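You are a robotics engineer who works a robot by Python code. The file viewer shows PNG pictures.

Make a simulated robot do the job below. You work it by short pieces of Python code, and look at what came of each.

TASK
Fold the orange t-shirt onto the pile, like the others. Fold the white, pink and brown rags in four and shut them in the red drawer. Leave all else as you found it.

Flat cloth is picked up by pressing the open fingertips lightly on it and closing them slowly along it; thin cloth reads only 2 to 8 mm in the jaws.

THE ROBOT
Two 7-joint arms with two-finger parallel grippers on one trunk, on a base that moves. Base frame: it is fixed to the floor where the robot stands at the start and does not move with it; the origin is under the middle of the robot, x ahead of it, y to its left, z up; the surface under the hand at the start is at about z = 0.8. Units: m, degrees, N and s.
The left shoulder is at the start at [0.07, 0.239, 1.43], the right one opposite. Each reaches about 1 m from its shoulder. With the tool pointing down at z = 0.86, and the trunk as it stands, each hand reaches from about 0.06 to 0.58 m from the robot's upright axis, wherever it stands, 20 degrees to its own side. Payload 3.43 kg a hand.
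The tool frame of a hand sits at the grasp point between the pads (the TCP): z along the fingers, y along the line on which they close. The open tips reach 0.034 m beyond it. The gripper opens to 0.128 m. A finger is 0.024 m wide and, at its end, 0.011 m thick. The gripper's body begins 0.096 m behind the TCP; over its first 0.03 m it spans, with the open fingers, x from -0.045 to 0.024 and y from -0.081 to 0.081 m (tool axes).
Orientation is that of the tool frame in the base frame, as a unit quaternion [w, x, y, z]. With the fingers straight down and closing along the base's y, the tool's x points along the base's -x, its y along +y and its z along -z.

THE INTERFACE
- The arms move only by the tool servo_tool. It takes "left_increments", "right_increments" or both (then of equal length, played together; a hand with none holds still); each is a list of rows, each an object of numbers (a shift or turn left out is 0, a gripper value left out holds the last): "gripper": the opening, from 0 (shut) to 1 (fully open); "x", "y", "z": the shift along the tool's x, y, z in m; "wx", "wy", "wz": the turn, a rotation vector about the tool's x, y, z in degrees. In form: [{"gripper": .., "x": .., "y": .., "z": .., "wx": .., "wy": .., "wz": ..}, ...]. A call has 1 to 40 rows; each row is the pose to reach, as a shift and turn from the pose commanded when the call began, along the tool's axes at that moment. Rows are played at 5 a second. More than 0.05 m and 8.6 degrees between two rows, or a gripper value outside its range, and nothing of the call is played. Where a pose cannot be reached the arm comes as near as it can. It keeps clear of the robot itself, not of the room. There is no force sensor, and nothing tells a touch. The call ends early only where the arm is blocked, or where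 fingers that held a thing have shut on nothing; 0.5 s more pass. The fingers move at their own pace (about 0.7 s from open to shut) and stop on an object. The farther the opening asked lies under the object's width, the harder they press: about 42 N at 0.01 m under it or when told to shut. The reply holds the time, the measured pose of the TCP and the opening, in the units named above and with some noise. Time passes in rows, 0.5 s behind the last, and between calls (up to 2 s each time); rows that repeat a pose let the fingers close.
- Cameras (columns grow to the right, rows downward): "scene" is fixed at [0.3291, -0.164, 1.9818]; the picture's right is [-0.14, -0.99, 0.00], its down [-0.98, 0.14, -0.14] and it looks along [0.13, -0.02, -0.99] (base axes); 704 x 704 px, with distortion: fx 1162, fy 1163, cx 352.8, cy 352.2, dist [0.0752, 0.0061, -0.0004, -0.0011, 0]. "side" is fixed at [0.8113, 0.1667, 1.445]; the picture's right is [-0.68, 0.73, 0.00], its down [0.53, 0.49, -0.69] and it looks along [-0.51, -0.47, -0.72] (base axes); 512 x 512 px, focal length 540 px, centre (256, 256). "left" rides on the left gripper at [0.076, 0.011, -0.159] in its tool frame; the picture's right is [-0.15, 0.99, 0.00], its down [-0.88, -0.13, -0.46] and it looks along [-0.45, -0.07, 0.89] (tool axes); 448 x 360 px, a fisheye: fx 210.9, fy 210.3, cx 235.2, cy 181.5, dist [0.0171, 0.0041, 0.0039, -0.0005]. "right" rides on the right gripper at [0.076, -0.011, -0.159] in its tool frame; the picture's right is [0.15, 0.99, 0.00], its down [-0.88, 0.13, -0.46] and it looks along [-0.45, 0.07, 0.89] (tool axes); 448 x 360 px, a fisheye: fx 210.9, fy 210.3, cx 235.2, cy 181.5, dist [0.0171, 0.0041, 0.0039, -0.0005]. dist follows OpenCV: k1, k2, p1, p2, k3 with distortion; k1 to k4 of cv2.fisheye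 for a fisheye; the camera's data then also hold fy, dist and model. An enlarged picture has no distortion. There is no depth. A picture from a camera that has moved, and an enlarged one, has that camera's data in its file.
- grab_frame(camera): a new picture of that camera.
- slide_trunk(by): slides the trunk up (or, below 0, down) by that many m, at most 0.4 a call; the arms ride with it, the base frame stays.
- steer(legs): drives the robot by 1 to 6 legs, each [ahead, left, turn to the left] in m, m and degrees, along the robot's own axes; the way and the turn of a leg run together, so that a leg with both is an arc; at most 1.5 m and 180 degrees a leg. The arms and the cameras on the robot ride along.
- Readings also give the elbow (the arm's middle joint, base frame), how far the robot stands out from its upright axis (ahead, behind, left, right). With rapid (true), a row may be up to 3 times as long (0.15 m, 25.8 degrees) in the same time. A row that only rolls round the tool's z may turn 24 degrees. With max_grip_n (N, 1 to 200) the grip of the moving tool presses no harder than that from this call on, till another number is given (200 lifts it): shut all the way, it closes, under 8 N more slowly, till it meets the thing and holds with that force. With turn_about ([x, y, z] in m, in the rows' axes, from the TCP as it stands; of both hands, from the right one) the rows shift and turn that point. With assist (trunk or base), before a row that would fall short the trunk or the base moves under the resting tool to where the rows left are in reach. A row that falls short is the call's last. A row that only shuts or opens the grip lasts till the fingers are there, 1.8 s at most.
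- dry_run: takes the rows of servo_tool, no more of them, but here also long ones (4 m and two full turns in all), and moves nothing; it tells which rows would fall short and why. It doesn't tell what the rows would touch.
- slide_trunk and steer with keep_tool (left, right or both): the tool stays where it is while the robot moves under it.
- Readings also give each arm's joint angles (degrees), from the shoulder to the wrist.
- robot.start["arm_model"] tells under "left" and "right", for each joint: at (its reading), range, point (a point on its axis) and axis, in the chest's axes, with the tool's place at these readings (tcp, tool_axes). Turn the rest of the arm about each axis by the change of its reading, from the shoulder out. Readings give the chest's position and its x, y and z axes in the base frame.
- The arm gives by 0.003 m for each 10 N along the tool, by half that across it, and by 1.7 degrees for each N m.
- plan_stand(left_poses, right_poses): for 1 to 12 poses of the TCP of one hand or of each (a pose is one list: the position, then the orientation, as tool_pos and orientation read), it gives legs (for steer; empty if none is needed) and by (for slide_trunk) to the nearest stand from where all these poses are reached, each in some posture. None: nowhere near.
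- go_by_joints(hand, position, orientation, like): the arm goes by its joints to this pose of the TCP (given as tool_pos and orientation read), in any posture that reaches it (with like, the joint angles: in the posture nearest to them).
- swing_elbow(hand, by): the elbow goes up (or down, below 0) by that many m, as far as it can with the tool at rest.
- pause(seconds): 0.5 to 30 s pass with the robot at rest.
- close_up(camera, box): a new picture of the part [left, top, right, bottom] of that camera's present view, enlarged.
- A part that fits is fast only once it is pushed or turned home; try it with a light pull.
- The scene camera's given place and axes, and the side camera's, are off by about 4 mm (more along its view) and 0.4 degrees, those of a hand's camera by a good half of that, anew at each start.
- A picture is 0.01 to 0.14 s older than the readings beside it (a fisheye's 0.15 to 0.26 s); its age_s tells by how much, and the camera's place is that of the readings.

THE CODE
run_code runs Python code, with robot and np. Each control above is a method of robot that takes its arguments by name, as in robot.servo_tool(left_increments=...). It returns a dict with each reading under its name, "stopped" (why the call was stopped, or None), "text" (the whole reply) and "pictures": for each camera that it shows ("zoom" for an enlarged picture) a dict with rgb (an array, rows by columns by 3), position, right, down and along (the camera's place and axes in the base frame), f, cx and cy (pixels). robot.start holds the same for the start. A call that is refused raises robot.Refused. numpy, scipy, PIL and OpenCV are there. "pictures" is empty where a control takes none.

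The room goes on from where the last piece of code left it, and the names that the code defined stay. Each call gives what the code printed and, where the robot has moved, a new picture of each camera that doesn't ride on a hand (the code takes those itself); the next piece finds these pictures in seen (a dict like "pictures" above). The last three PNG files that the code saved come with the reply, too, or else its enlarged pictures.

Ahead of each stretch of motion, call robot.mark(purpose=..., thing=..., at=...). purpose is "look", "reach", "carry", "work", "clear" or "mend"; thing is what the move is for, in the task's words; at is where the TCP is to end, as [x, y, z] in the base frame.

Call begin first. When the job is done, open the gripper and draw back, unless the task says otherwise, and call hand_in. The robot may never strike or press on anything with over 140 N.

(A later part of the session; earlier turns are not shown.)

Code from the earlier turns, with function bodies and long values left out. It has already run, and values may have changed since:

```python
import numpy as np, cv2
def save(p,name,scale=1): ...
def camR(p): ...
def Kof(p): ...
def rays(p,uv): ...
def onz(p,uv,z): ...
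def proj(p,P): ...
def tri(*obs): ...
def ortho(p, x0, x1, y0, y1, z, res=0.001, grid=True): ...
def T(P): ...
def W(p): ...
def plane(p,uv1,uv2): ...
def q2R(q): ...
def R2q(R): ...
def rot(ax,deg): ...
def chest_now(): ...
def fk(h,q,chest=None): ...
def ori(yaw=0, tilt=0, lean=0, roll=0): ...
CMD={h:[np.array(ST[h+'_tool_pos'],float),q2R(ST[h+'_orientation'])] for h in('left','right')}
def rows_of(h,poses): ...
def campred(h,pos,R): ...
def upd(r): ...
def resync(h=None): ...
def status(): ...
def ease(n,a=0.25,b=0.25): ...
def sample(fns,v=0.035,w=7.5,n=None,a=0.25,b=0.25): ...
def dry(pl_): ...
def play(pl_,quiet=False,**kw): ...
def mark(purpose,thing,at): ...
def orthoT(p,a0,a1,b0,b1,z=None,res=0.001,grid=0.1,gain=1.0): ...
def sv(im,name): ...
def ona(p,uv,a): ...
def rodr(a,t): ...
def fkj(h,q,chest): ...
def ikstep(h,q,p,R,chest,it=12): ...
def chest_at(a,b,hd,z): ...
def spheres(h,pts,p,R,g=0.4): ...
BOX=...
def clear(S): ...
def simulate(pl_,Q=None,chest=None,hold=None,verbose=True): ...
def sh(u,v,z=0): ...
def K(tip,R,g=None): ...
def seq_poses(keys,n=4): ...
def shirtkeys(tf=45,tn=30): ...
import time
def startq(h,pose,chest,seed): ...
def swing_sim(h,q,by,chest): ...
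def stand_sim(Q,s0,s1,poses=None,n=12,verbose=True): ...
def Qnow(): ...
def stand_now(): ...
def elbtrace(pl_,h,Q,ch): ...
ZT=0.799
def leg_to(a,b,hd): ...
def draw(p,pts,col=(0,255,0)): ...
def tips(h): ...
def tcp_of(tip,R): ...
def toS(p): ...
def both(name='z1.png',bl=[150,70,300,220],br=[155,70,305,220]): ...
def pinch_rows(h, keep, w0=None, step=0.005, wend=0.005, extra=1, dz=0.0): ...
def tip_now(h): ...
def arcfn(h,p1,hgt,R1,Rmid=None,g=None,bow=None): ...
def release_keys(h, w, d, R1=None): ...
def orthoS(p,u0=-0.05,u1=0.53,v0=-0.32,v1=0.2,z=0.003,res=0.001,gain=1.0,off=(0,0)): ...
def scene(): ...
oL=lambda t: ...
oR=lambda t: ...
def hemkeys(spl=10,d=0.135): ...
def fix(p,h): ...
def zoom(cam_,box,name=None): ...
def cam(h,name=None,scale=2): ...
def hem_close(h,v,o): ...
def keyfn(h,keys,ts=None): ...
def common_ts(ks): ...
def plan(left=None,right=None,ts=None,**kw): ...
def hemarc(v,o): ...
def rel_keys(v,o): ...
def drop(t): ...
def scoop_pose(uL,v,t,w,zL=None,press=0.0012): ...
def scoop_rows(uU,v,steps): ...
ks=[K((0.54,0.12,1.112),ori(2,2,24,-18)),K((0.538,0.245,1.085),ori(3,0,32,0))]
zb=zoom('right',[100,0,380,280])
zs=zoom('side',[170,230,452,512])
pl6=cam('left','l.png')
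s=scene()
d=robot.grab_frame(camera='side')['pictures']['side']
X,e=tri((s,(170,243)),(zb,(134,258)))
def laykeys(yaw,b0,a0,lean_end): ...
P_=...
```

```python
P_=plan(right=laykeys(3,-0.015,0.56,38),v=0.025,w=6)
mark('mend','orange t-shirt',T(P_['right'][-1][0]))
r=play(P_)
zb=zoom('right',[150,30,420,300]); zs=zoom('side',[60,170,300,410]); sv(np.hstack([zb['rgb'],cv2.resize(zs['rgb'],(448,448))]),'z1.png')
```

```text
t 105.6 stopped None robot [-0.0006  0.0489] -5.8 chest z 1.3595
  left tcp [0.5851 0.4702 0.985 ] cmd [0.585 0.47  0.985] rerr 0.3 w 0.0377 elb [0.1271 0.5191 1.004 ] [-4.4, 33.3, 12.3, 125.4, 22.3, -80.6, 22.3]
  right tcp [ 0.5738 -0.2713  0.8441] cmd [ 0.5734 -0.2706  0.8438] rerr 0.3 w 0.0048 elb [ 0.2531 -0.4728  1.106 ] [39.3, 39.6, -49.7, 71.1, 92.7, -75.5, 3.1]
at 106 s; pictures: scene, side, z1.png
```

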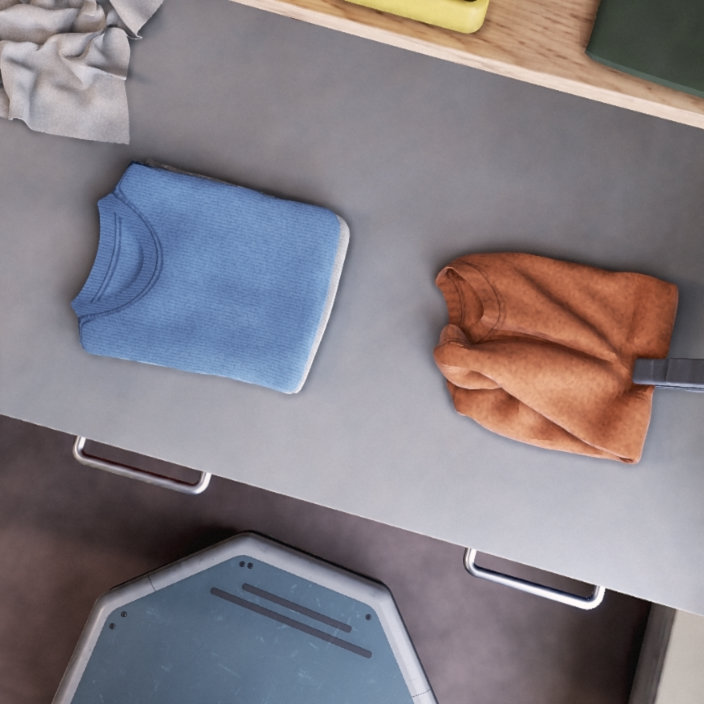

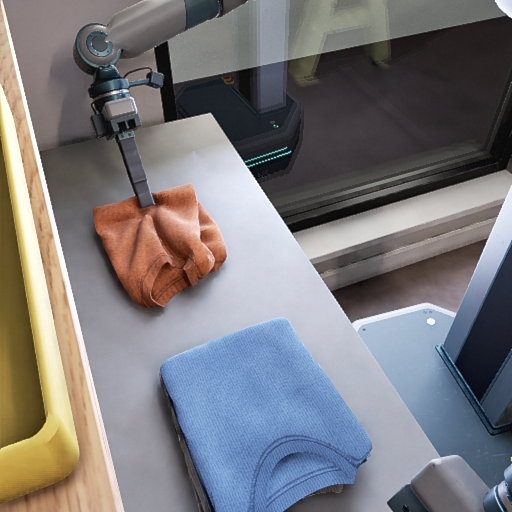

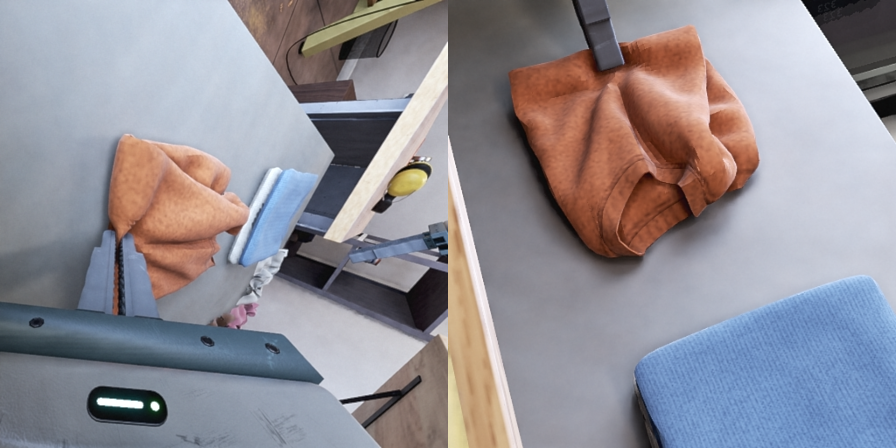

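```python
zA=zoom('scene',[420,225,690,495],'z1.png'); zB=zoom('side',[110,215,240,325],'z2.png')
sv(orthoT(zA,0.42,0.72,-0.3,0.0,z=0.82,res=0.0004,grid=0.05),'o1.png')
```

```text
at 106 s; pictures: z1.png, z2.png, o1.png
```

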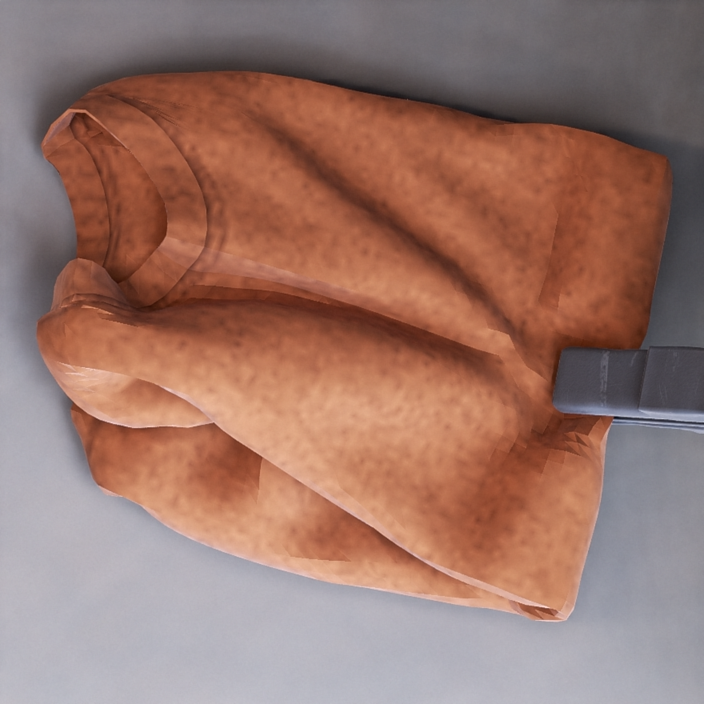

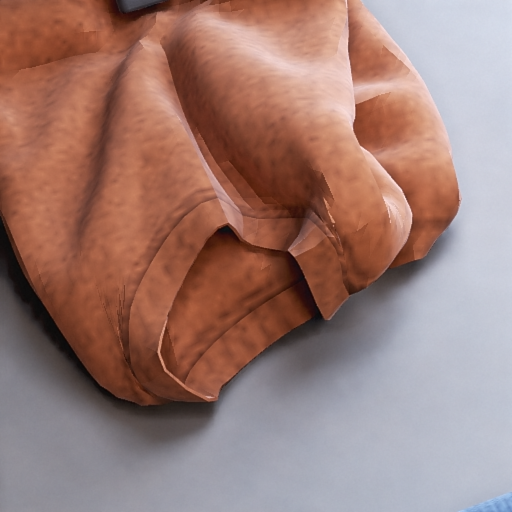

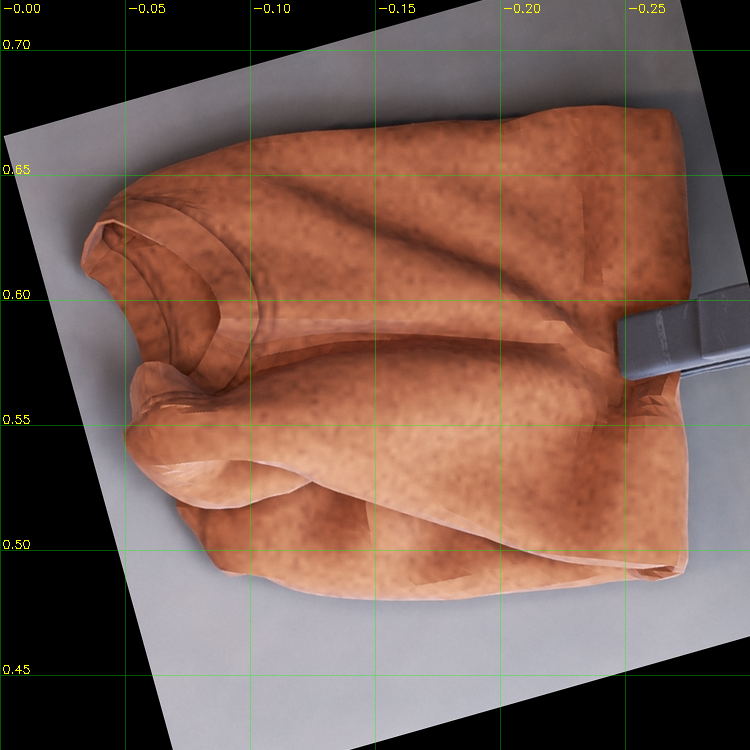

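```python
z1=zoom('right',[215,100,320,205]); z2=zoom('side',[80,170,170,260]); z3=zoom('side',[160,200,240,280]); z4=zoom('side',[110,250,200,340])
sv(np.vstack([np.hstack([cv2.resize(z1['rgb'],(512,512)),z2['rgb']]),np.hstack([z3['rgb'],z4['rgb']])]),'z1.png')
z5=zoom('right',[300,40,448,260],'z2.png')
```

```text
at 106 s; pictures: z1.png, z2.png
```

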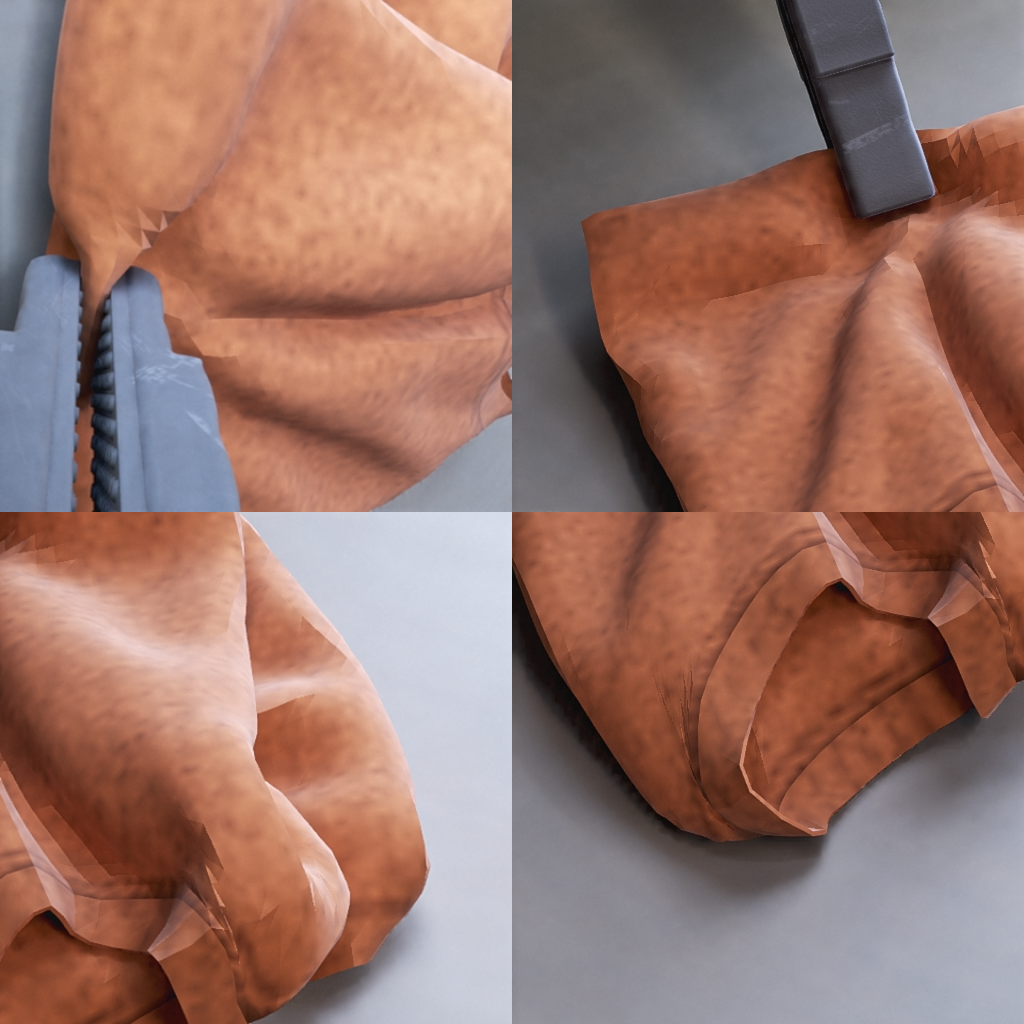

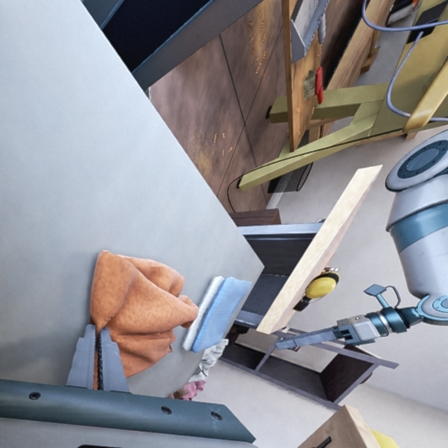

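```python
del BOX['leftf']
BOX['bench']=([-0.35,0.555,0],[0.6,1.5,0.915]); BOX['earm']=([0.15,0.66,0.9],[0.6,1.1,1.03])
def Dkeys(step,a,tilt):
    o=lambda l:ori(2,tilt,l,0)
    if step==1: L=[(-0.06,0.05,0),(-0.06,0.01,0),(-0.1,0.13,0),(-0.2,0.18,-5),(-0.33,0.11,-10),(-0.39,0.015,-10)]
    if step==2: L=[(0.02,0.05,0),(0.02,0.0,0),(0.08,0.12,0),(0.2,0.13,0),(0.28,0.06,0),(0.33,0.06,0)]
    if step==3: L=[(-0.14,0.05,0),(-0.14,0.0,0),(-0.08,0.14,0),(0.07,0.21,0),(0.22,0.16,0),(0.28,0.075,0),(0.33,0.075,0)]
    return [K((a,b,ZT+z),o(l)) for b,z,l in L]
def best_swivel(h,pose,ch,zs):
    # postures for this pose with different elbow heights
    out=[]; seed={'left':[30,20,-40,100,0,-80,30],'right':[30,20,-40,100,20,-80,20]}[h]
    q=startq(h,pose,ch,seed)
    for by in zs:
        q2=swing_sim(h,q,by,ch)[0] if by else q
        if not any(np.abs(q2-o).max()<3 for o in out): out.append(q2)
    return out
def score(res): 
    return min([v[0] if not k.endswith(('ik','lim')) else (0.06+20*v[0] if k.endswith('ik') else (v[0]-3)/100) for k,v in res.items() if not k.endswith(('table',))])
def try_stand(PP,s,zs=(0,-0.05,0.05,0.1)):
    ch=chest_at(*s); best=None
    for ql in best_swivel('left',PP['left'][0],ch,zs):
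        for qr in best_swivel('right',PP['right'][0],ch,zs):
            Q,res=simulate(PP,dict(left=ql,right=qr),ch,verbose=False); sc=score(res)
            if best is None or sc>best[0]: best=(sc,ql,qr,res)
    return best
def worst(res,n=3):
    f=lambda k,v:(v[0] if not k.endswith(('ik','lim')) else (0.06+20*v[0] if k.endswith('ik') else (v[0]-3)/100))
    return [(k,v) for k,v in sorted(res.items(),key=lambda kv:f(*kv)) if not k.endswith('table')][:n]
t0=time.time()
for far,stands in(('left',[(0,0.05,-25,1.38),(0,0.05,-40,1.38),(0,0.18,-25,1.38)]),('right',[(0,0.05,0,1.38),(0,0.05,20,1.38),(0,0.15,15,1.38)])):
    near='left' if far=='right' else 'right'
    for s in stands:
        for step in(1,2,3):
            PP={far:seq_poses(Dkeys(step,0.61,0),2),near:seq_poses(Dkeys(step,0.485,20),2)}
            b=try_stand(PP,s); print(far,s,step,round(b[0],3),worst(b[3],2))
print(time.time()-t0)
```

```text
left (0, 0.05, -25, 1.38) 1 -0.36 [('left ik', (-0.021, 9, '')), ('right wall', (-0.008, 9, 'up'))]
left (0, 0.05, -25, 1.38) 2 -6.3 [('right ik', (-0.318, 9, '')), ('arms', (0.003, 0, 'fore/body'))]
left (0, 0.05, -25, 1.38) 3 -5.9 [('right ik', (-0.298, 10, '')), ('right trunk', (-0.013, 3, ''))]
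left (0, 0.05, -40, 1.38) 1 0.011 [('right wall', (0.011, 8, 'up')), ('arms', (0.026, 0, 'cam/motor'))]
left (0, 0.05, -40, 1.38) 2 -7.82 [('right ik', (-0.394, 9, '')), ('right trunk', (-0.055, 9, ''))]
left (0, 0.05, -40, 1.38) 3 -8.08 [('right ik', (-0.407, 11, '')), ('left lim', (4.256, 0, 'j6'))]
left (0, 0.18, -25, 1.38) 1 -2.58 [('left ik', (-0.132, 9, '')), ('left lim', (3.0, 6, 'j2'))]
left (0, 0.18, -25, 1.38) 2 -2.02 [('right ik', (-0.104, 9, '')), ('right lim', (3.155, 9, 'j2'))]
left (0, 0.18, -25, 1.38) 3 -2.52 [('right ik', (-0.129, 11, '')), ('right lim', (5.108, 9, 'j2'))]
right (0, 0.05, 0, 1.38) 1 -5.9 [('left ik', (-0.298, 9, '')), ('arms', (-0.029, 2, 'body/fore'))]
right (0, 0.05, 0, 1.38) 2 -2.32 [('right ik', (-0.119, 9, '')), ('left ik', (-0.035, 5, ''))]
right (0, 0.05, 0, 1.38) 3 -2.28 [('right ik', (-0.117, 11, '')), ('left lim', (4.812, 4, 'j6'))]
right (0, 0.05, 20, 1.38) 1 -9.68 [('left ik', (-0.487, 9, '')), ('right wall', (-0.03, 8, 'up'))]
right (0, 0.05, 20, 1.38) 2 0.028 [('arms', (0.028, 9, 'motor/cam')), ('right shelf', (0.036, 3, 'wrist'))]
right (0, 0.05, 20, 1.38) 3 -2.54 [('left ik', (-0.13, 1, '')), ('arms', (-0.01, 2, 'body/fore'))]
right (0, 0.15, 15, 1.38) 1 -9.44 [('left ik', (-0.475, 8, '')), ('arms', (-0.022, 5, 'body/fore'))]
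right (0, 0.15, 15, 1.38) 2 0.028 [('arms', (0.028, 9, 'motor/cam')), ('right shelf', (0.036, 3, 'wrist'))]
right (0, 0.15, 15, 1.38) 3 -5.34 [('left ik', (-0.27, 1, '')), ('arms', (-0.017, 2, 'body/fore'))]
27.848316431045532
at 106 s; pictures: none, as the robot has not moved
```

```python
def Dkeys2(step,h):
    a,tilt=(0.61,3) if h=='left' else (0.485,15)
    o=lambda l:ori(2,tilt,l,0); i=2 if h=='left' else 3
    if step==1: L=[(-0.06,0.05,0,0),(-0.06,0.01,0,0),(-0.1,0.13,-10,0),(-0.2,0.18,-25,-5),(-0.33,0.11,-35,-15),(-0.39,0.02,-40,-20)]
    if step==2: L=[(0.02,0.05,0,5),(0.02,0.0,0,5),(0.08,0.12,0,20),(0.2,0.13,0,35),(0.28,0.06,0,35),(0.33,0.06,0,35)]
    if step==3: L=[(-0.14,0.05,-5,0),(-0.14,0.0,-5,0),(-0.08,0.14,-5,10),(0.07,0.21,0,25),(0.22,0.16,5,35),(0.28,0.075,5,35),(0.33,0.075,5,35)]
    return [K((a,l[0],ZT+l[1]),o(l[i])) for l in L]
t0=time.time()
for s in[(0.0,0.05,-15,1.36),(0.0,0.08,-25,1.36),(0.0,0.14,-20,1.38),(0.0,0.14,-10,1.38),(0.0,0.2,-22,1.38)]:
    for step in(1,2,3):
        PP={h:seq_poses(Dkeys2(step,h),2) for h in('left','right')}
        b=try_stand(PP,s); print(s,step,round(b[0],3),worst(b[3],3))
print(time.time()-t0)
```

```text
(0.0, 0.05, -15, 1.36) 1 -0.045 [('right wall', (-0.045, 9, 'up')), ('arms', (-0.008, 0, 'fore/body')), ('left lim', (3.293, 9, 'j2'))]
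(0.0, 0.05, -15, 1.36) 2 0.011 [('arms', (0.011, 1, 'cam/motor')), ('right lim', (5.393, 9, 'j2')), ('right trunk', (0.045, 9, ''))]
(0.0, 0.05, -15, 1.36) 3 0.011 [('arms', (0.011, 1, 'cam/motor')), ('right lim', (4.445, 11, 'j2')), ('left lim', (5.751, 2, 'j6'))]
(0.0, 0.08, -25, 1.36) 1 0.007 [('right wall', (0.007, 8, 'up')), ('arms', (0.007, 0, 'cam/motor')), ('right lim', (3.763, 4, 'j6'))]
(0.0, 0.08, -25, 1.36) 2 0.006 [('right lim', (3.567, 9, 'j2')), ('arms', (0.011, 1, 'cam/motor')), ('left lim', (6.561, 0, 'j6'))]
(0.0, 0.08, -25, 1.36) 3 0.007 [('right lim', (3.679, 11, 'j2')), ('arms', (0.011, 1, 'cam/motor')), ('left lim', (5.511, 3, 'j6'))]
(0.0, 0.14, -20, 1.38) 1 -0.54 [('left ik', (-0.03, 9, '')), ('right lim', (3.131, 3, 'j6')), ('left lim', (3.157, 8, 'j2'))]
(0.0, 0.14, -20, 1.38) 2 0.011 [('arms', (0.011, 1, 'cam/motor')), ('left lim', (5.471, 4, 'j6')), ('left shelf', (0.047, 6, 'wrist'))]
(0.0, 0.14, -20, 1.38) 3 0.011 [('right trunk', (0.011, 11, '')), ('arms', (0.011, 1, 'cam/motor')), ('right lim', (4.105, 4, 'j6'))]
(0.0, 0.14, -10, 1.38) 1 -2.16 [('left ik', (-0.111, 9, '')), ('left lim', (3.092, 6, 'j2')), ('arms', (0.007, 0, 'cam/motor'))]
(0.0, 0.14, -10, 1.38) 2 0.011 [('arms', (0.011, 1, 'cam/motor')), ('right trunk', (0.017, 9, '')), ('left shelf', (0.047, 6, 'wrist'))]
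(0.0, 0.14, -10, 1.38) 3 0.011 [('arms', (0.011, 1, 'cam/motor')), ('left shelf', (0.035, 5, 'motor')), ('right lim', (6.589, 3, 'j6'))]
(0.0, 0.2, -22, 1.38) 1 -1.32 [('left ik', (-0.069, 9, '')), ('left lim', (3.026, 9, 'j2')), ('right lim', (3.387, 5, 'j6'))]
(0.0, 0.2, -22, 1.38) 2 0.011 [('arms', (0.011, 1, 'cam/motor')), ('right trunk', (0.014, 9, '')), ('left lim', (5.857, 4, 'j6'))]
(0.0, 0.2, -22, 1.38) 3 0.011 [('arms', (0.011, 1, 'cam/motor')), ('left lim', (4.798, 3, 'j6')), ('right lim', (4.934, 5, 'j6'))]
26.183614492416382
at 106 s; pictures: none, as the robot has not moved
```

```python
oLa=lambda lean,tilt=0,yaw=0:ori(yaw,tilt,lean,90); oRa=lambda lean,tilt=0,yaw=0:ori(yaw,tilt,lean,-90)
tr=tip_now('right'); print(tr)
kr=[K(tr+[0,-0.006,0.003],ori(3,0,36,0),0.022/0.128),K(tr+[0,-0.028,0.02],ori(3,0,28,0),0.022/0.128),K((0.55,-0.23,0.90),ori(2,3,18,-30),0.04/0.128),K((0.535,-0.12,0.92),oRa(14,6),0.06/0.128)]
kl=[((0.585,0.46,0.985),ori(8,44),0.3),((0.585,0.40,0.99),ori(5,40,-3,5),0.3),K((0.61,0.17,0.95),ori(0,25,-15,45),0.35),K((0.63,0.0,0.90),oLa(-30,8),0.05/0.128)]
P_=plan(left=kl,right=kr,ts=[0.14,0.26,0.6,1],v=0.04,w=8,a=0.1)
Q1,res=simulate(P_); print(elbtrace(P_,'right',Qnow(),chest_now())[:,1].min())
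def step1keys():
    L=[K((0.635,-0.055,0.81),oLa(-25,5)),K((0.64,0.025,0.87),oLa(-25,8)),K((0.635,-0.03,0.95),oLa(-30,15)),K((0.635,-0.18,0.99),oLa(-42,20)),K((0.635,-0.33,0.92),oLa(-50,15)),K((0.635,-0.39,0.82),oLa(-50,5))]
    R_=[K((0.54,-0.08,0.82),oRa(12,6)),K((0.51,0.01,0.87),oRa(12,8)),K((0.50,-0.04,0.95),oRa(8,12)),K((0.50,-0.18,0.99),oRa(-5,15)),K((0.50,-0.33,0.92),oRa(-15,12)),K((0.50,-0.39,0.82),oRa(-18,8))]
    return dict(left=seq_poses(L,3),right=seq_poses(R_,3))
for s1 in((0,0.08,-25,1.36),(0,0.05,-30,1.36),(0,0.08,-35,1.36)):
    print('==',s1); Q=stand_sim(Q1,stand_now(),s1); simulate(step1keys(),Q,chest_at(*s1))
```

```text
[ 0.5723 -0.2497  0.817 ]
sim 22 rows: {'left lim': (14.996, 6, 'j4'), 'left shelf': (0.042, 17, 'body'), 'left bench': (0.033, 1, 'up'), 'right wall': (-0.036, 9, 'up')}
   left [ 36.  17. -39.  96.  49. -84. -37.] elbow [0.3687 0.3586 1.0357]
   right [ 53.  37. -69. 111.  64. -82. -28.] elbow [ 0.3154 -0.4565  1.1554]
-0.5006676715358854
== (0, 0.08, -25, 1.36)
   left [ 23.  33. -27. 109.  49. -82. -26.] elb [0.4118 0.3958 1.0344] min b 0.360 err 0.0000
   right [ 59.  17. -74.  95.  66. -84. -43.] elb [ 0.2509 -0.4041  1.1526] min b -0.455 err 0.0002
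   {'left shelf': (np.float64(0.049), 'body', np.float64(1.0)), 'right wall': (np.float64(0.01), 'up', np.float64(0.08))}
sim 15 rows: {'left shelf': (0.022, 5, 'body'), 'right wall': (-0.031, 11, 'up'), 'arms': (0.004, 14, 'body/body')}
   left [ 43.  -6. -39.  44.  55. -42. -49.] elbow [0.4162 0.079  1.0698]
   right [ 60.  32. -87.  89.  45. -81. -52.] elbow [ 0.1783 -0.4836  1.1709]
== (0, 0.05, -30, 1.36)
   left [ 15.  41. -20. 114.  53. -79. -25.] elb [0.4152 0.4036 1.0504] min b 0.361 err 0.0000
   right [ 60.   8. -76.  90.  65. -84. -43.] elb [ 0.2494 -0.4022  1.1513] min b -0.455 err 0.0000
   {'left shelf': (np.float64(0.049), 'body', np.float64(1.0)), 'right wall': (np.float64(0.01), 'up', np.float64(0.08))}
sim 15 rows: {'left shelf': (0.022, 5, 'body'), 'right wall': (-0.036, 11, 'up'), 'arms': (0.004, 14, 'body/body')}
   left [ 37.   4. -36.  60.  51. -45. -41.] elbow [0.4258 0.0925 1.0344]
   right [ 62.  23. -90.  86.  45. -82. -51.] elbow [ 0.1807 -0.4895  1.1675]
== (0, 0.08, -35, 1.36)
   left [ 12.  43. -17. 116.  51. -78. -21.] elb [0.4346 0.4158 1.0533] min b 0.362 err 0.0000
   right [ 61.   5. -76.  85.  67. -84. -49.] elb [ 0.2268 -0.3747  1.1578] min b -0.453 err 0.0000
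   {'left shelf': (np.float64(0.049), 'body', np.float64(1.0)), 'right wall': (np.float64(0.012), 'up', np.float64(0.08))}
sim 15 rows: {'left shelf': (0.022, 5, 'body'), 'right wall': (-0.005, 11, 'up'), 'arms': (0.004, 14, 'body/body')}
   left [ 37.   6. -35.  60.  50. -44. -38.] elbow [0.4383 0.1004 1.0354]
   right [ 63.  18. -91.  80.  46. -79. -58.] elbow [ 0.1625 -0.4531  1.1705]
at 106 s; pictures: none, as the robot has not moved
```

```python
for by in(-0.06,-0.1):
    Q0=Qnow(); Q0['right'],t_=swing_sim('right',Q0['right'],by,chest_now()); print('swing',by,t_[-1],Q0['right'].round())
    Q1,res=simulate(P_,Q0); print(elbtrace(P_,'right',Q0,chest_now())[:,1].min())
    for s1 in((0,0.08,-25,1.36),(0,0.1,-28,1.36)):
        print('==',s1); Q=stand_sim(Q1,stand_now(),s1,verbose=False); simulate(step1keys(),Q,chest_at(*s1))
```

```text
swing -0.06 [ 0.2402 -0.4117  1.0464] [ 30.  29. -22.  71.  73. -92.   1.]
sim 22 rows: {'left lim': (14.996, 6, 'j4'), 'left shelf': (0.042, 17, 'body'), 'left bench': (0.033, 1, 'up'), 'right wall': (0.024, 10, 'up')}
   left [ 36.  17. -39.  96.  49. -84. -37.] elbow [0.3687 0.3586 1.0357]
   right [ 40.  30. -49. 111.  56. -96. -37.] elbow [ 0.2857 -0.4138  1.0814]
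-0.44134118277520434
== (0, 0.08, -25, 1.36)
sim 15 rows: {'left shelf': (0.022, 5, 'body'), 'right lim': (5.576, 8, 'j6'), 'right wall': (-0.003, 11, 'up'), 'arms': (0.004, 14, 'body/body')}
   left [ 43.  -6. -39.  44.  55. -42. -49.] elbow [0.4162 0.079  1.0698]
   right [ 49.  30. -70.  89.  36. -89. -61.] elbow [ 0.1543 -0.4602  1.1151]
== (0, 0.1, -28, 1.36)
sim 15 rows: {'left shelf': (0.022, 5, 'body'), 'right lim': (7.41, 8, 'j6'), 'right wall': (0.016, 11, 'up'), 'arms': (0.004, 14, 'body/body')}
   left [ 44.  -5. -38.  43.  54. -40. -47.] elbow [0.4228 0.0832 1.0718]
   right [ 51.  27. -70.  85.  36. -87. -65.] elbow [ 0.1454 -0.4378  1.1182]
swing -0.1 [ 0.2547 -0.3175  1.0066] [  27.   13.    5.   71.   47. -109.   -9.]
sim 22 rows: {'left lim': (14.996, 6, 'j4'), 'left shelf': (0.042, 17, 'body'), 'left bench': (0.033, 1, 'up'), 'right lim': (3.068, 5, 'j6')}
   left [ 36.  17. -39.  96.  49. -84. -37.] elbow [0.3687 0.3586 1.0357]
   right [  32.   22.  -35.  111.   48. -107.  -45.] elbow [ 0.2646 -0.3598  1.0309]
-0.3679953496474
== (0, 0.08, -25, 1.36)
sim 15 rows: {'left shelf': (0.022, 5, 'body'), 'right lim': (3.441, 5, 'j6'), 'right wall': (-0.0, 11, 'up'), 'arms': (0.004, 14, 'body/body')}
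   left [ 43.  -6. -39.  44.  55. -42. -49.] elbow [0.4162 0.079  1.0698]
   right [ 48.  29. -68.  89.  35. -90. -62.] elbow [ 0.1528 -0.4577  1.111 ]
== (0, 0.1, -28, 1.36)
sim 15 rows: {'left shelf': (0.022, 5, 'body'), 'right lim': (4.422, 8, 'j6'), 'right wall': (0.027, 11, 'up'), 'arms': (0.004, 14, 'body/body')}
   left [ 44.  -5. -38.  43.  54. -40. -47.] elbow [0.4228 0.0832 1.0718]
   right [ 48.  26. -66.  85.  33. -89. -68.] elbow [ 0.1408 -0.4288  1.1043]
at 106 s; pictures: none, as the robot has not moved
```

```python
mark('mend','orange t-shirt',T(CMD['right'][0]))
r=robot.swing_elbow(hand='right',by=-0.07); upd(r)
P_=plan(left=kl,right=kr,ts=[0.14,0.26,0.6,1],v=0.04,w=8,a=0.1)
Q1,res=simulate(P_)
mark('mend','orange t-shirt',T(P_['right'][-1][0]))
r=play(P_)
r=robot.steer(legs=[leg_to(0.0,0.10,-27)],keep_tool='both'); upd(r); resync(); status()
za=zoom('left',[130,20,350,240],'z1.png'); zb=zoom('right',[120,20,340,240],'z2.png')
```

```text
sim 22 rows: {'left lim': (14.926, 6, 'j4'), 'left shelf': (0.042, 17, 'body'), 'left bench': (0.032, 2, 'up'), 'right wall': (0.033, 9, 'up')}
   left [ 36.  17. -39.  96.  49. -84. -37.] elbow [0.3689 0.3587 1.0352]
   right [ 39.  29. -47. 111.  55. -98. -38.] elbow [ 0.2825 -0.4073  1.0737]
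t 113.3 stopped None robot [-0.0006  0.0489] -5.8 chest z 1.3586
  left tcp [0.6255 0.0081 0.9341] cmd [0.6253 0.0073 0.9347] rerr 0.3 w 0.0507 elb [0.3668 0.358  1.034 ] [35.3, 17.1, -39.6, 97.0, 48.8, -84.0, -36.2]
  right tcp [ 0.5319 -0.1173  0.9552] cmd [ 0.5314 -0.1175  0.9555] rerr 0.2 w 0.0596 elb [ 0.286  -0.4067  1.071 ] [38.9, 28.6, -47.3, 111.9, 54.5, -98.5, -36.6]
t 116.8 stopped None robot [0.0017 0.0997] -26.8 chest z 1.3592
  left tcp [0.6262 0.0168 0.9343] cmd [0.6262 0.0168 0.9343] rerr 0.0 w 0.0507 elb [0.4209 0.4085 1.032 ] [22.5, 33.2, -26.5, 110.9, 48.0, -81.9, -23.9]
  right tcp [ 0.5343 -0.11    0.9553] cmd [ 0.5343 -0.11    0.9553] rerr 0.0 w 0.0596 elb [ 0.2302 -0.3385  1.091 ] [48.5, 10.7, -57.3, 93.8, 55.3, -96.6, -51.7]
at 117 s; pictures: scene, side, z1.png, z2.png
```

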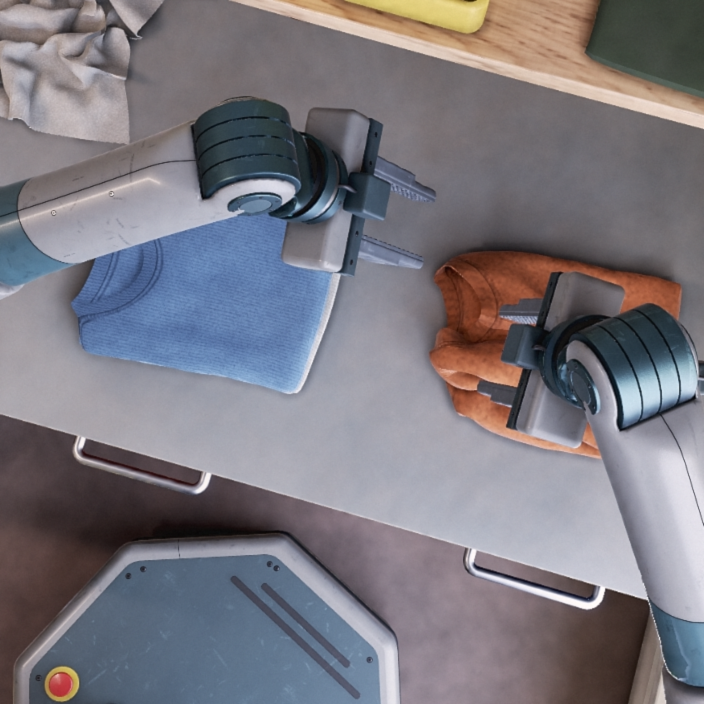

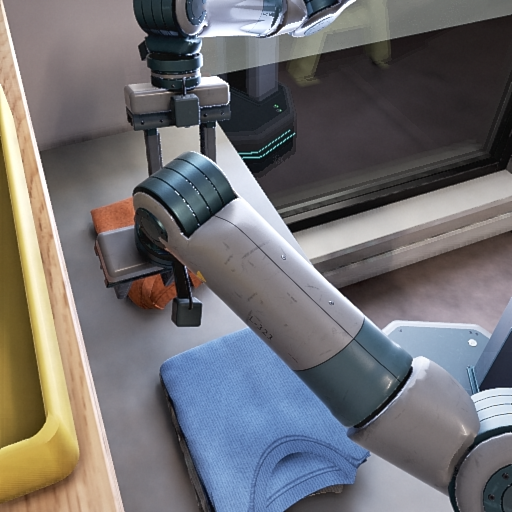

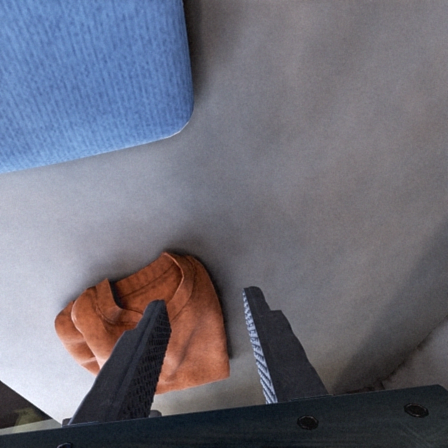

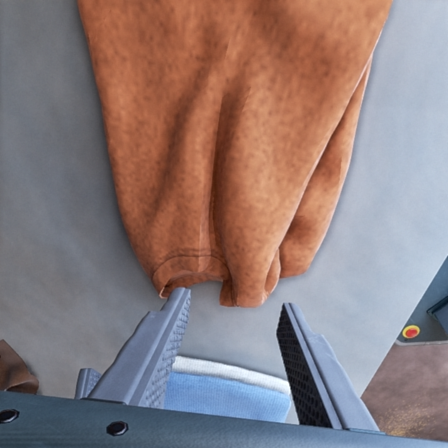

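```python
za=zoom('left',[160,125,250,215]); zb=zoom('right',[190,115,280,205]); zA=zoom('scene',[420,235,610,425]); zB=zoom('side',[110,235,220,345])
sv(np.vstack([np.hstack([cv2.resize(za['rgb'],(600,600)),cv2.resize(zb['rgb'],(600,600))]),np.hstack([cv2.resize(zA['rgb'],(600,600)),cv2.resize(zB['rgb'],(600,600))])]),'z1.png')
```

```text
at 117 s; pictures: z1.png
```

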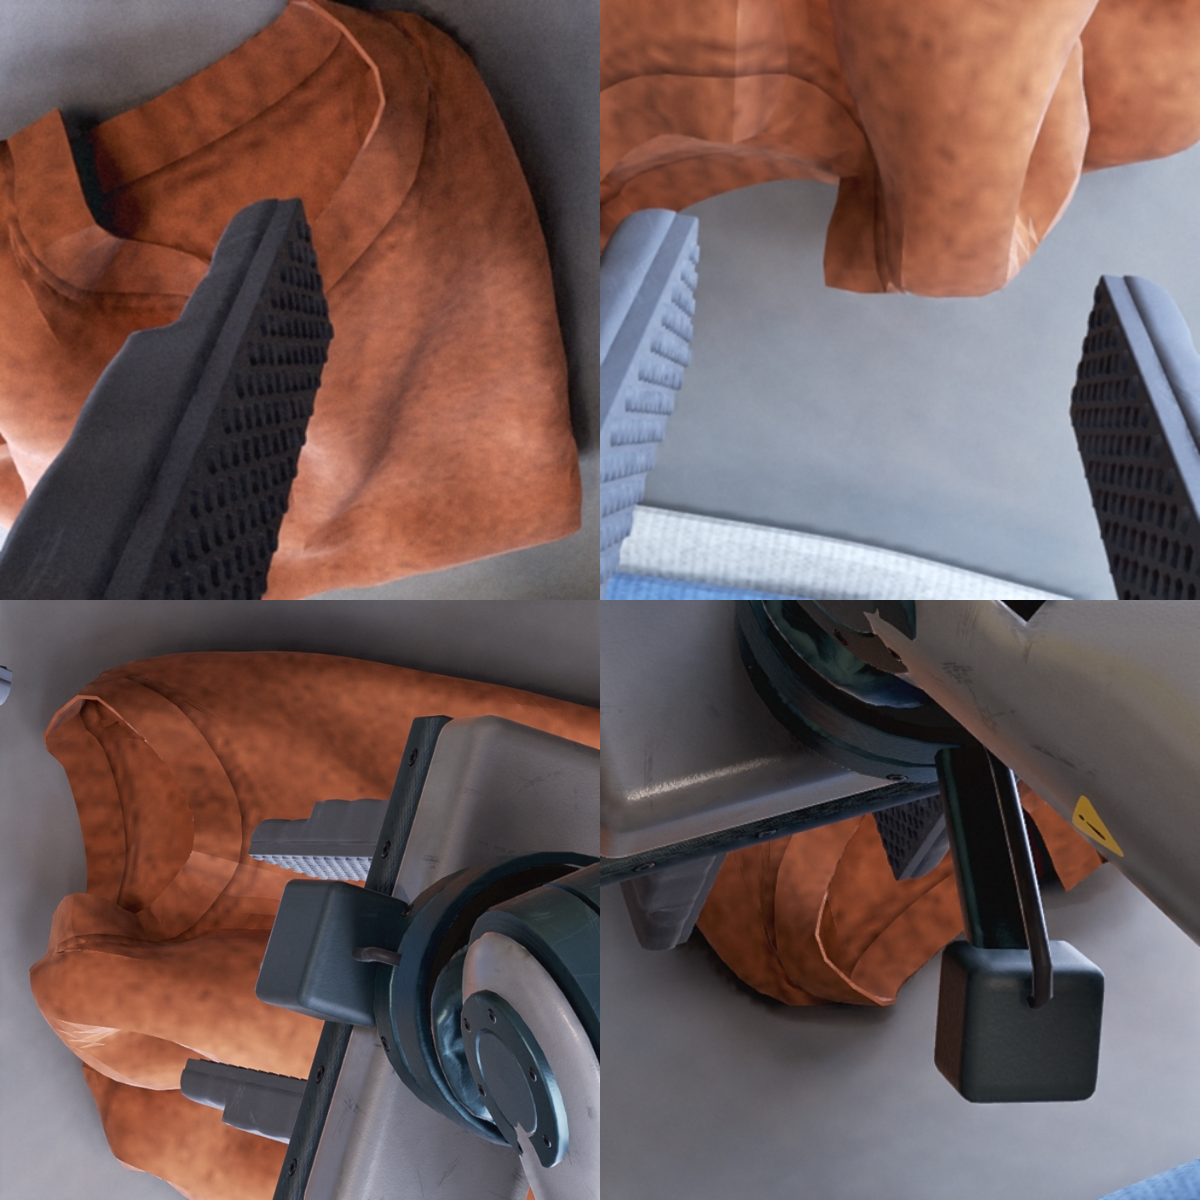

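```python
def fixS(p):
    q=dict(p); q['position']=np.array(p['position'])-W([0.008,-0.002,0]); return q
k=448/600; kA=704/600; kB=512/600
A_=fixS(zA)
for n,o in dict(nearcollar=((za,(58*k,108*k)),(zb,(226*k,285*k))),nearcollarS=((A_,(68*kA,296*kA)),(zb,(226*k,285*k))),nearcollarD=((za,(58*k,108*k)),(zB,(468*kB,291*kB))),
   rolltip=((A_,(30*kA,375*kA)),(zb,(350*k,297*k))),farcollar=((A_,(47*kA,135*kA)),(zB,(293*kB,403*kB))),farcollar2=((A_,(47*kA,135*kA)),(za,(295*k,0))),
   neckfar=((A_,(95*kA,97*kA)),(za,(380*k,80*k))),lobe=((A_,(150*kA,485*kA)),(zb,(488*k,130*k)))).items():
    X,e=tri(*o); print(n,T(X),np.round(e,4))
sv(orthoT(A_,0.46,0.68,-0.2,0.0,z=0.825,res=0.0003,grid=0.02),'o1.png')
```

```text
nearcollar [ 0.5578 -0.034   0.8214] [0.0039 0.0039]
nearcollarS [ 0.5579 -0.0486  0.8406] [0.0012 0.0012]
nearcollarD [ 0.5408 -0.0796  0.7729] [0.002 0.002]
rolltip [ 0.5309 -0.0441  0.8298] [0.0001 0.0001]
farcollar [ 0.608  -0.0283  0.8148] [0.0022 0.0022]
farcollar2 [ 0.609  -0.0284  0.8078] [0.0027 0.0027]
neckfar [ 0.6228 -0.0402  0.823 ] [0.0018 0.0018]
lobe [ 0.5082 -0.09    0.8251] [0.0002 0.0002]
at 117 s; pictures: o1.png
```

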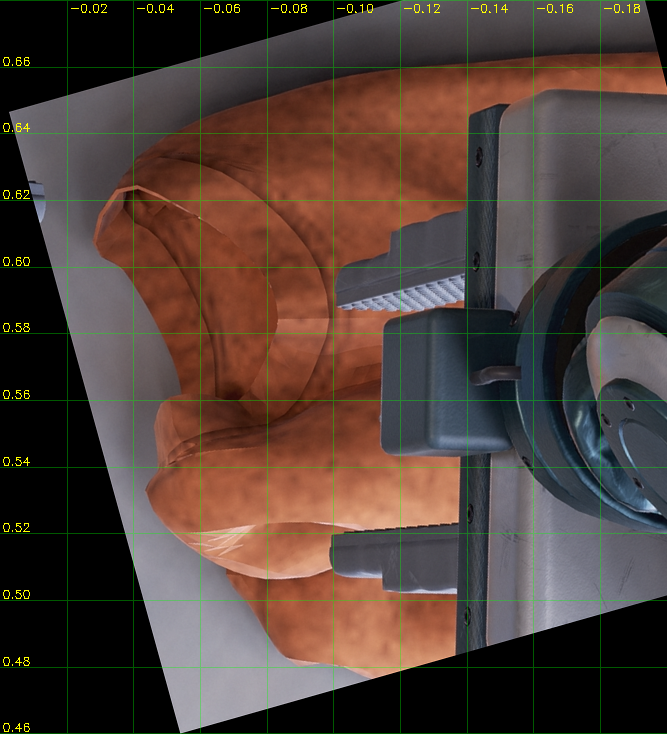

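```python
gL=0.036/0.128
kl=[K((0.635,-0.045,0.85),oLa(-26,0),gL),K((0.635,-0.052,0.8025),oLa(-26,0),gL)]
kr=[K((0.517,-0.07,0.872),oRa(14,4),gL),K((0.517,-0.066,0.812),oRa(14,4),gL)]
P_=plan(left=kl,right=kr,ts=[0.55,1],v=0.018,a=0.2,b=0.45); Q,res=simulate(P_)
mark('mend','orange t-shirt',T(P_['left'][-1][0]))
r=play(P_)
za,zb=both('z0.png')
r=play(dict(left=pinch_rows('left',None),right=pinch_rows('right',None)))
za,zb=both()
```

```text
sim 12 rows: {'left shelf': (0.025, 4, 'wrist'), 'arms': (0.016, 11, 'body/body')}
   left [ 29.  24. -34.  88.  49. -78. -34.] elbow [0.4352 0.3299 1.0202]
   right [ 41.   8. -63.  86.  49. -88. -54.] elbow [ 0.2089 -0.3002  1.0483]
t 120.2 stopped None robot [0.0017 0.0997] -26.8 chest z 1.3592
  left tcp [ 0.6351 -0.0469  0.8381] cmd [ 0.635  -0.047   0.8379] rerr 0.3 w 0.0355 elb [0.4328 0.3305 1.021 ] [28.3, 24.0, -34.0, 88.5, 48.8, -77.7, -33.3]
  right tcp [ 0.5143 -0.064   0.8473] cmd [ 0.5146 -0.0635  0.8476] rerr 0.3 w 0.0359 elb [ 0.2091 -0.3009  1.048 ] [41.4, 7.6, -63.4, 86.5, 48.6, -87.6, -53.1]
t 138.0 stopped None robot [0.0017 0.0997] -26.8 chest z 1.3592
  left tcp [ 0.6344 -0.0476  0.8383] cmd [ 0.635  -0.047   0.8379] rerr 0.4 w 0.007 elb [0.4332 0.3296 1.021 ] [28.3, 23.9, -34.0, 88.4, 49.2, -77.8, -33.4]
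  right tcp [ 0.515  -0.0641  0.8479] cmd [ 0.5146 -0.0635  0.8476] rerr 0.3 w 0.0026 elb [ 0.2091 -0.3009  1.048 ] [41.5, 7.6, -63.3, 86.5, 48.6, -87.6, -53.1]
at 138 s; pictures: scene, side, z0.png, z1.png
```

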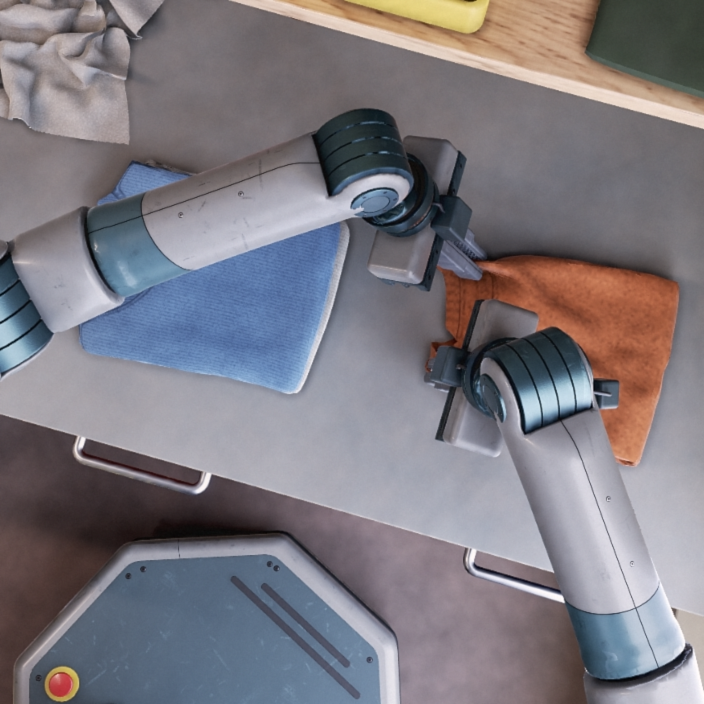

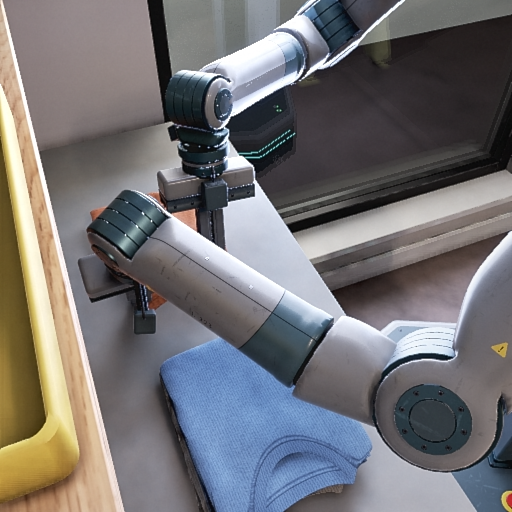

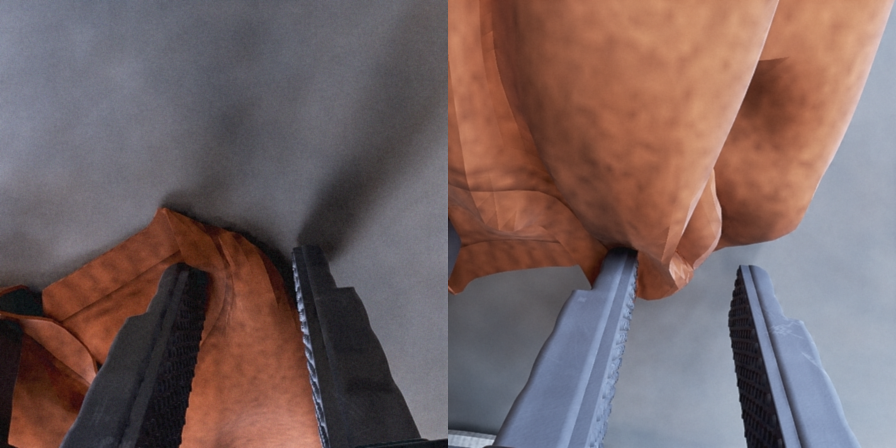

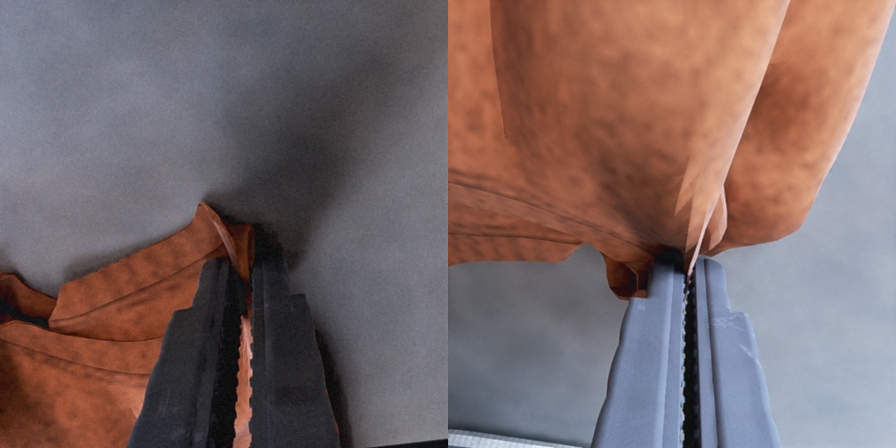

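```python
kl=[K((0.637,-0.04,0.845),oLa(-27,3)),K((0.638,0.025,0.875),oLa(-28,10))]
kr=[K((0.513,-0.05,0.85),oRa(14,5)),K((0.508,0.015,0.875),oRa(13,10))]
P_=plan(left=kl,right=kr,v=0.018); Q,res=simulate(P_)
mark('mend','orange t-shirt',T(P_['left'][-1][0]))
r=play(P_)
za,zb=both(bl=[120,60,320,260],br=[130,20,350,240])
```

```text
sim 9 rows: {'left shelf': (0.038, 3, 'wrist'), 'arms': (0.012, 5, 'body/body')}
   left [ 22.  35. -28. 109.  46. -79. -25.] elbow [0.4192 0.4221 1.0323]
   right [ 41.   3. -66.  98.  42. -93. -40.] elbow [ 0.2265 -0.2659  1.0474]
t 140.7 stopped None robot [0.0017 0.0997] -26.8 chest z 1.3591
  left tcp [0.631  0.03   0.9094] cmd [0.6321 0.031  0.9097] rerr 0.4 w 0.007 elb [0.4155 0.4181 1.031 ] [21.1, 34.2, -27.8, 109.2, 45.9, -79.5, -25.4]
  right tcp [0.5028 0.0172 0.9105] cmd [0.5021 0.0182 0.9101] rerr 0.2 w 0.0026 elb [ 0.2281 -0.265   1.048 ] [41.7, 2.4, -66.1, 97.7, 42.0, -93.4, -39.9]
at 141 s; pictures: scene, side, z1.png
```

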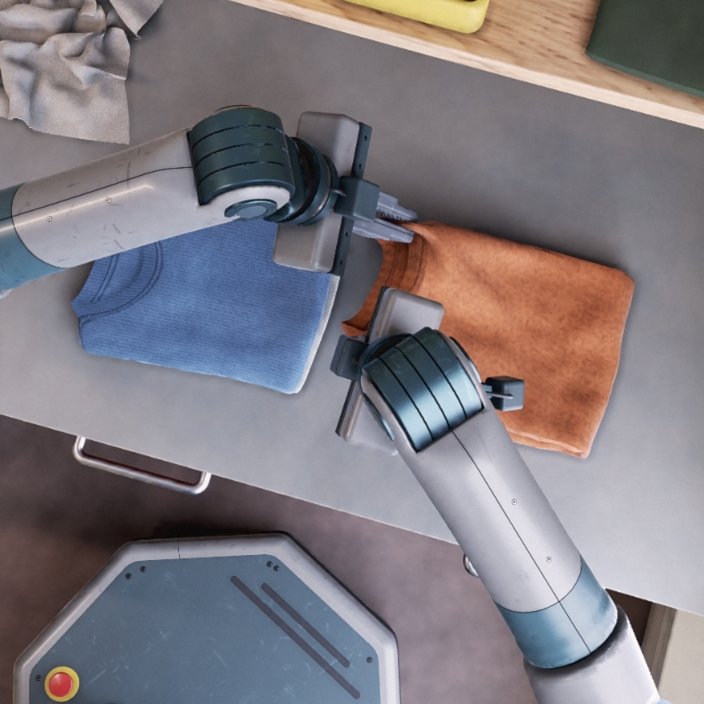

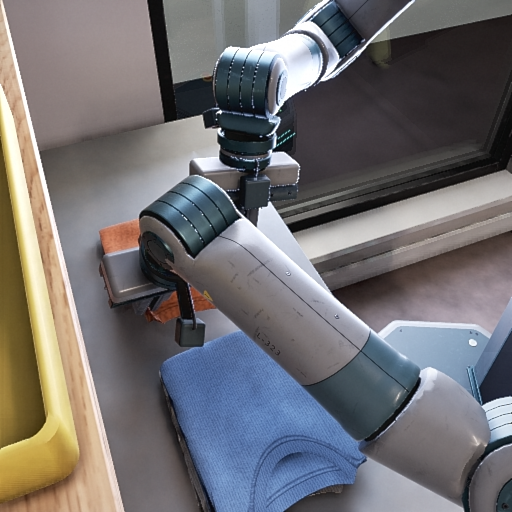

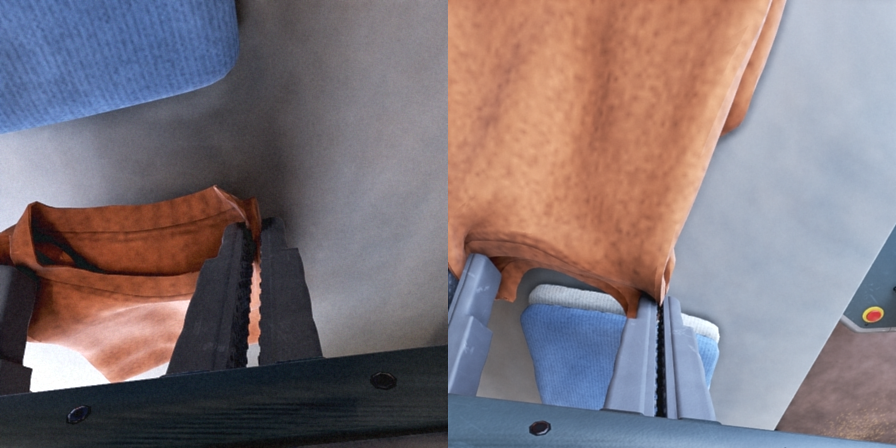

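```python
def rollkeys():
    L=[K((0.632,-0.04,0.965),oLa(-34,24)),K((0.622,-0.14,1.035),oLa(-42,31)),K((0.622,-0.24,1.05),oLa(-47,31)),K((0.63,-0.34,0.995),oLa(-50,26)),K((0.64,-0.385,0.925),oLa(-50,15)),K((0.643,-0.375,0.86),oLa(-48,7)),K((0.644,-0.352,0.822),oLa(-46,3))]
    R_=[K((0.502,-0.048,0.965),oRa(12,24)),K((0.492,-0.147,1.035),oRa(6,30)),K((0.492,-0.246,1.05),oRa(0,30)),K((0.50,-0.345,0.995),oRa(-7,24)),K((0.51,-0.39,0.925),oRa(-12,15)),K((0.513,-0.38,0.86),oRa(-10,9)),K((0.514,-0.358,0.822),oRa(-8,6))]
    return L,R_
kl,kr=rollkeys()
P_=plan(left=kl,right=kr,v=0.024,a=0.12,b=0.15); Q,res=simulate(P_); print(elbtrace(P_,'right',Qnow(),chest_now())[:,1].min()); dry(P_)
```

```text
sim 33 rows: {'left shelf': (0.042, 3, 'body'), 'right lim': (14.387, 10, 'j6'), 'right wall': (-0.021, 21, 'up'), 'arms': (0.013, 0, 'body/body')}
   left [ 45.  -2. -41.  48.  54. -47. -43.] elbow [0.4408 0.1121 1.0715]
   right [ 48.  27. -63.  83.  44. -87. -70.] elbow [ 0.1592 -0.4265  1.1097]
-0.48615444823186016
33 rows: every row is in reach
at 141 s; pictures: scene, side
```

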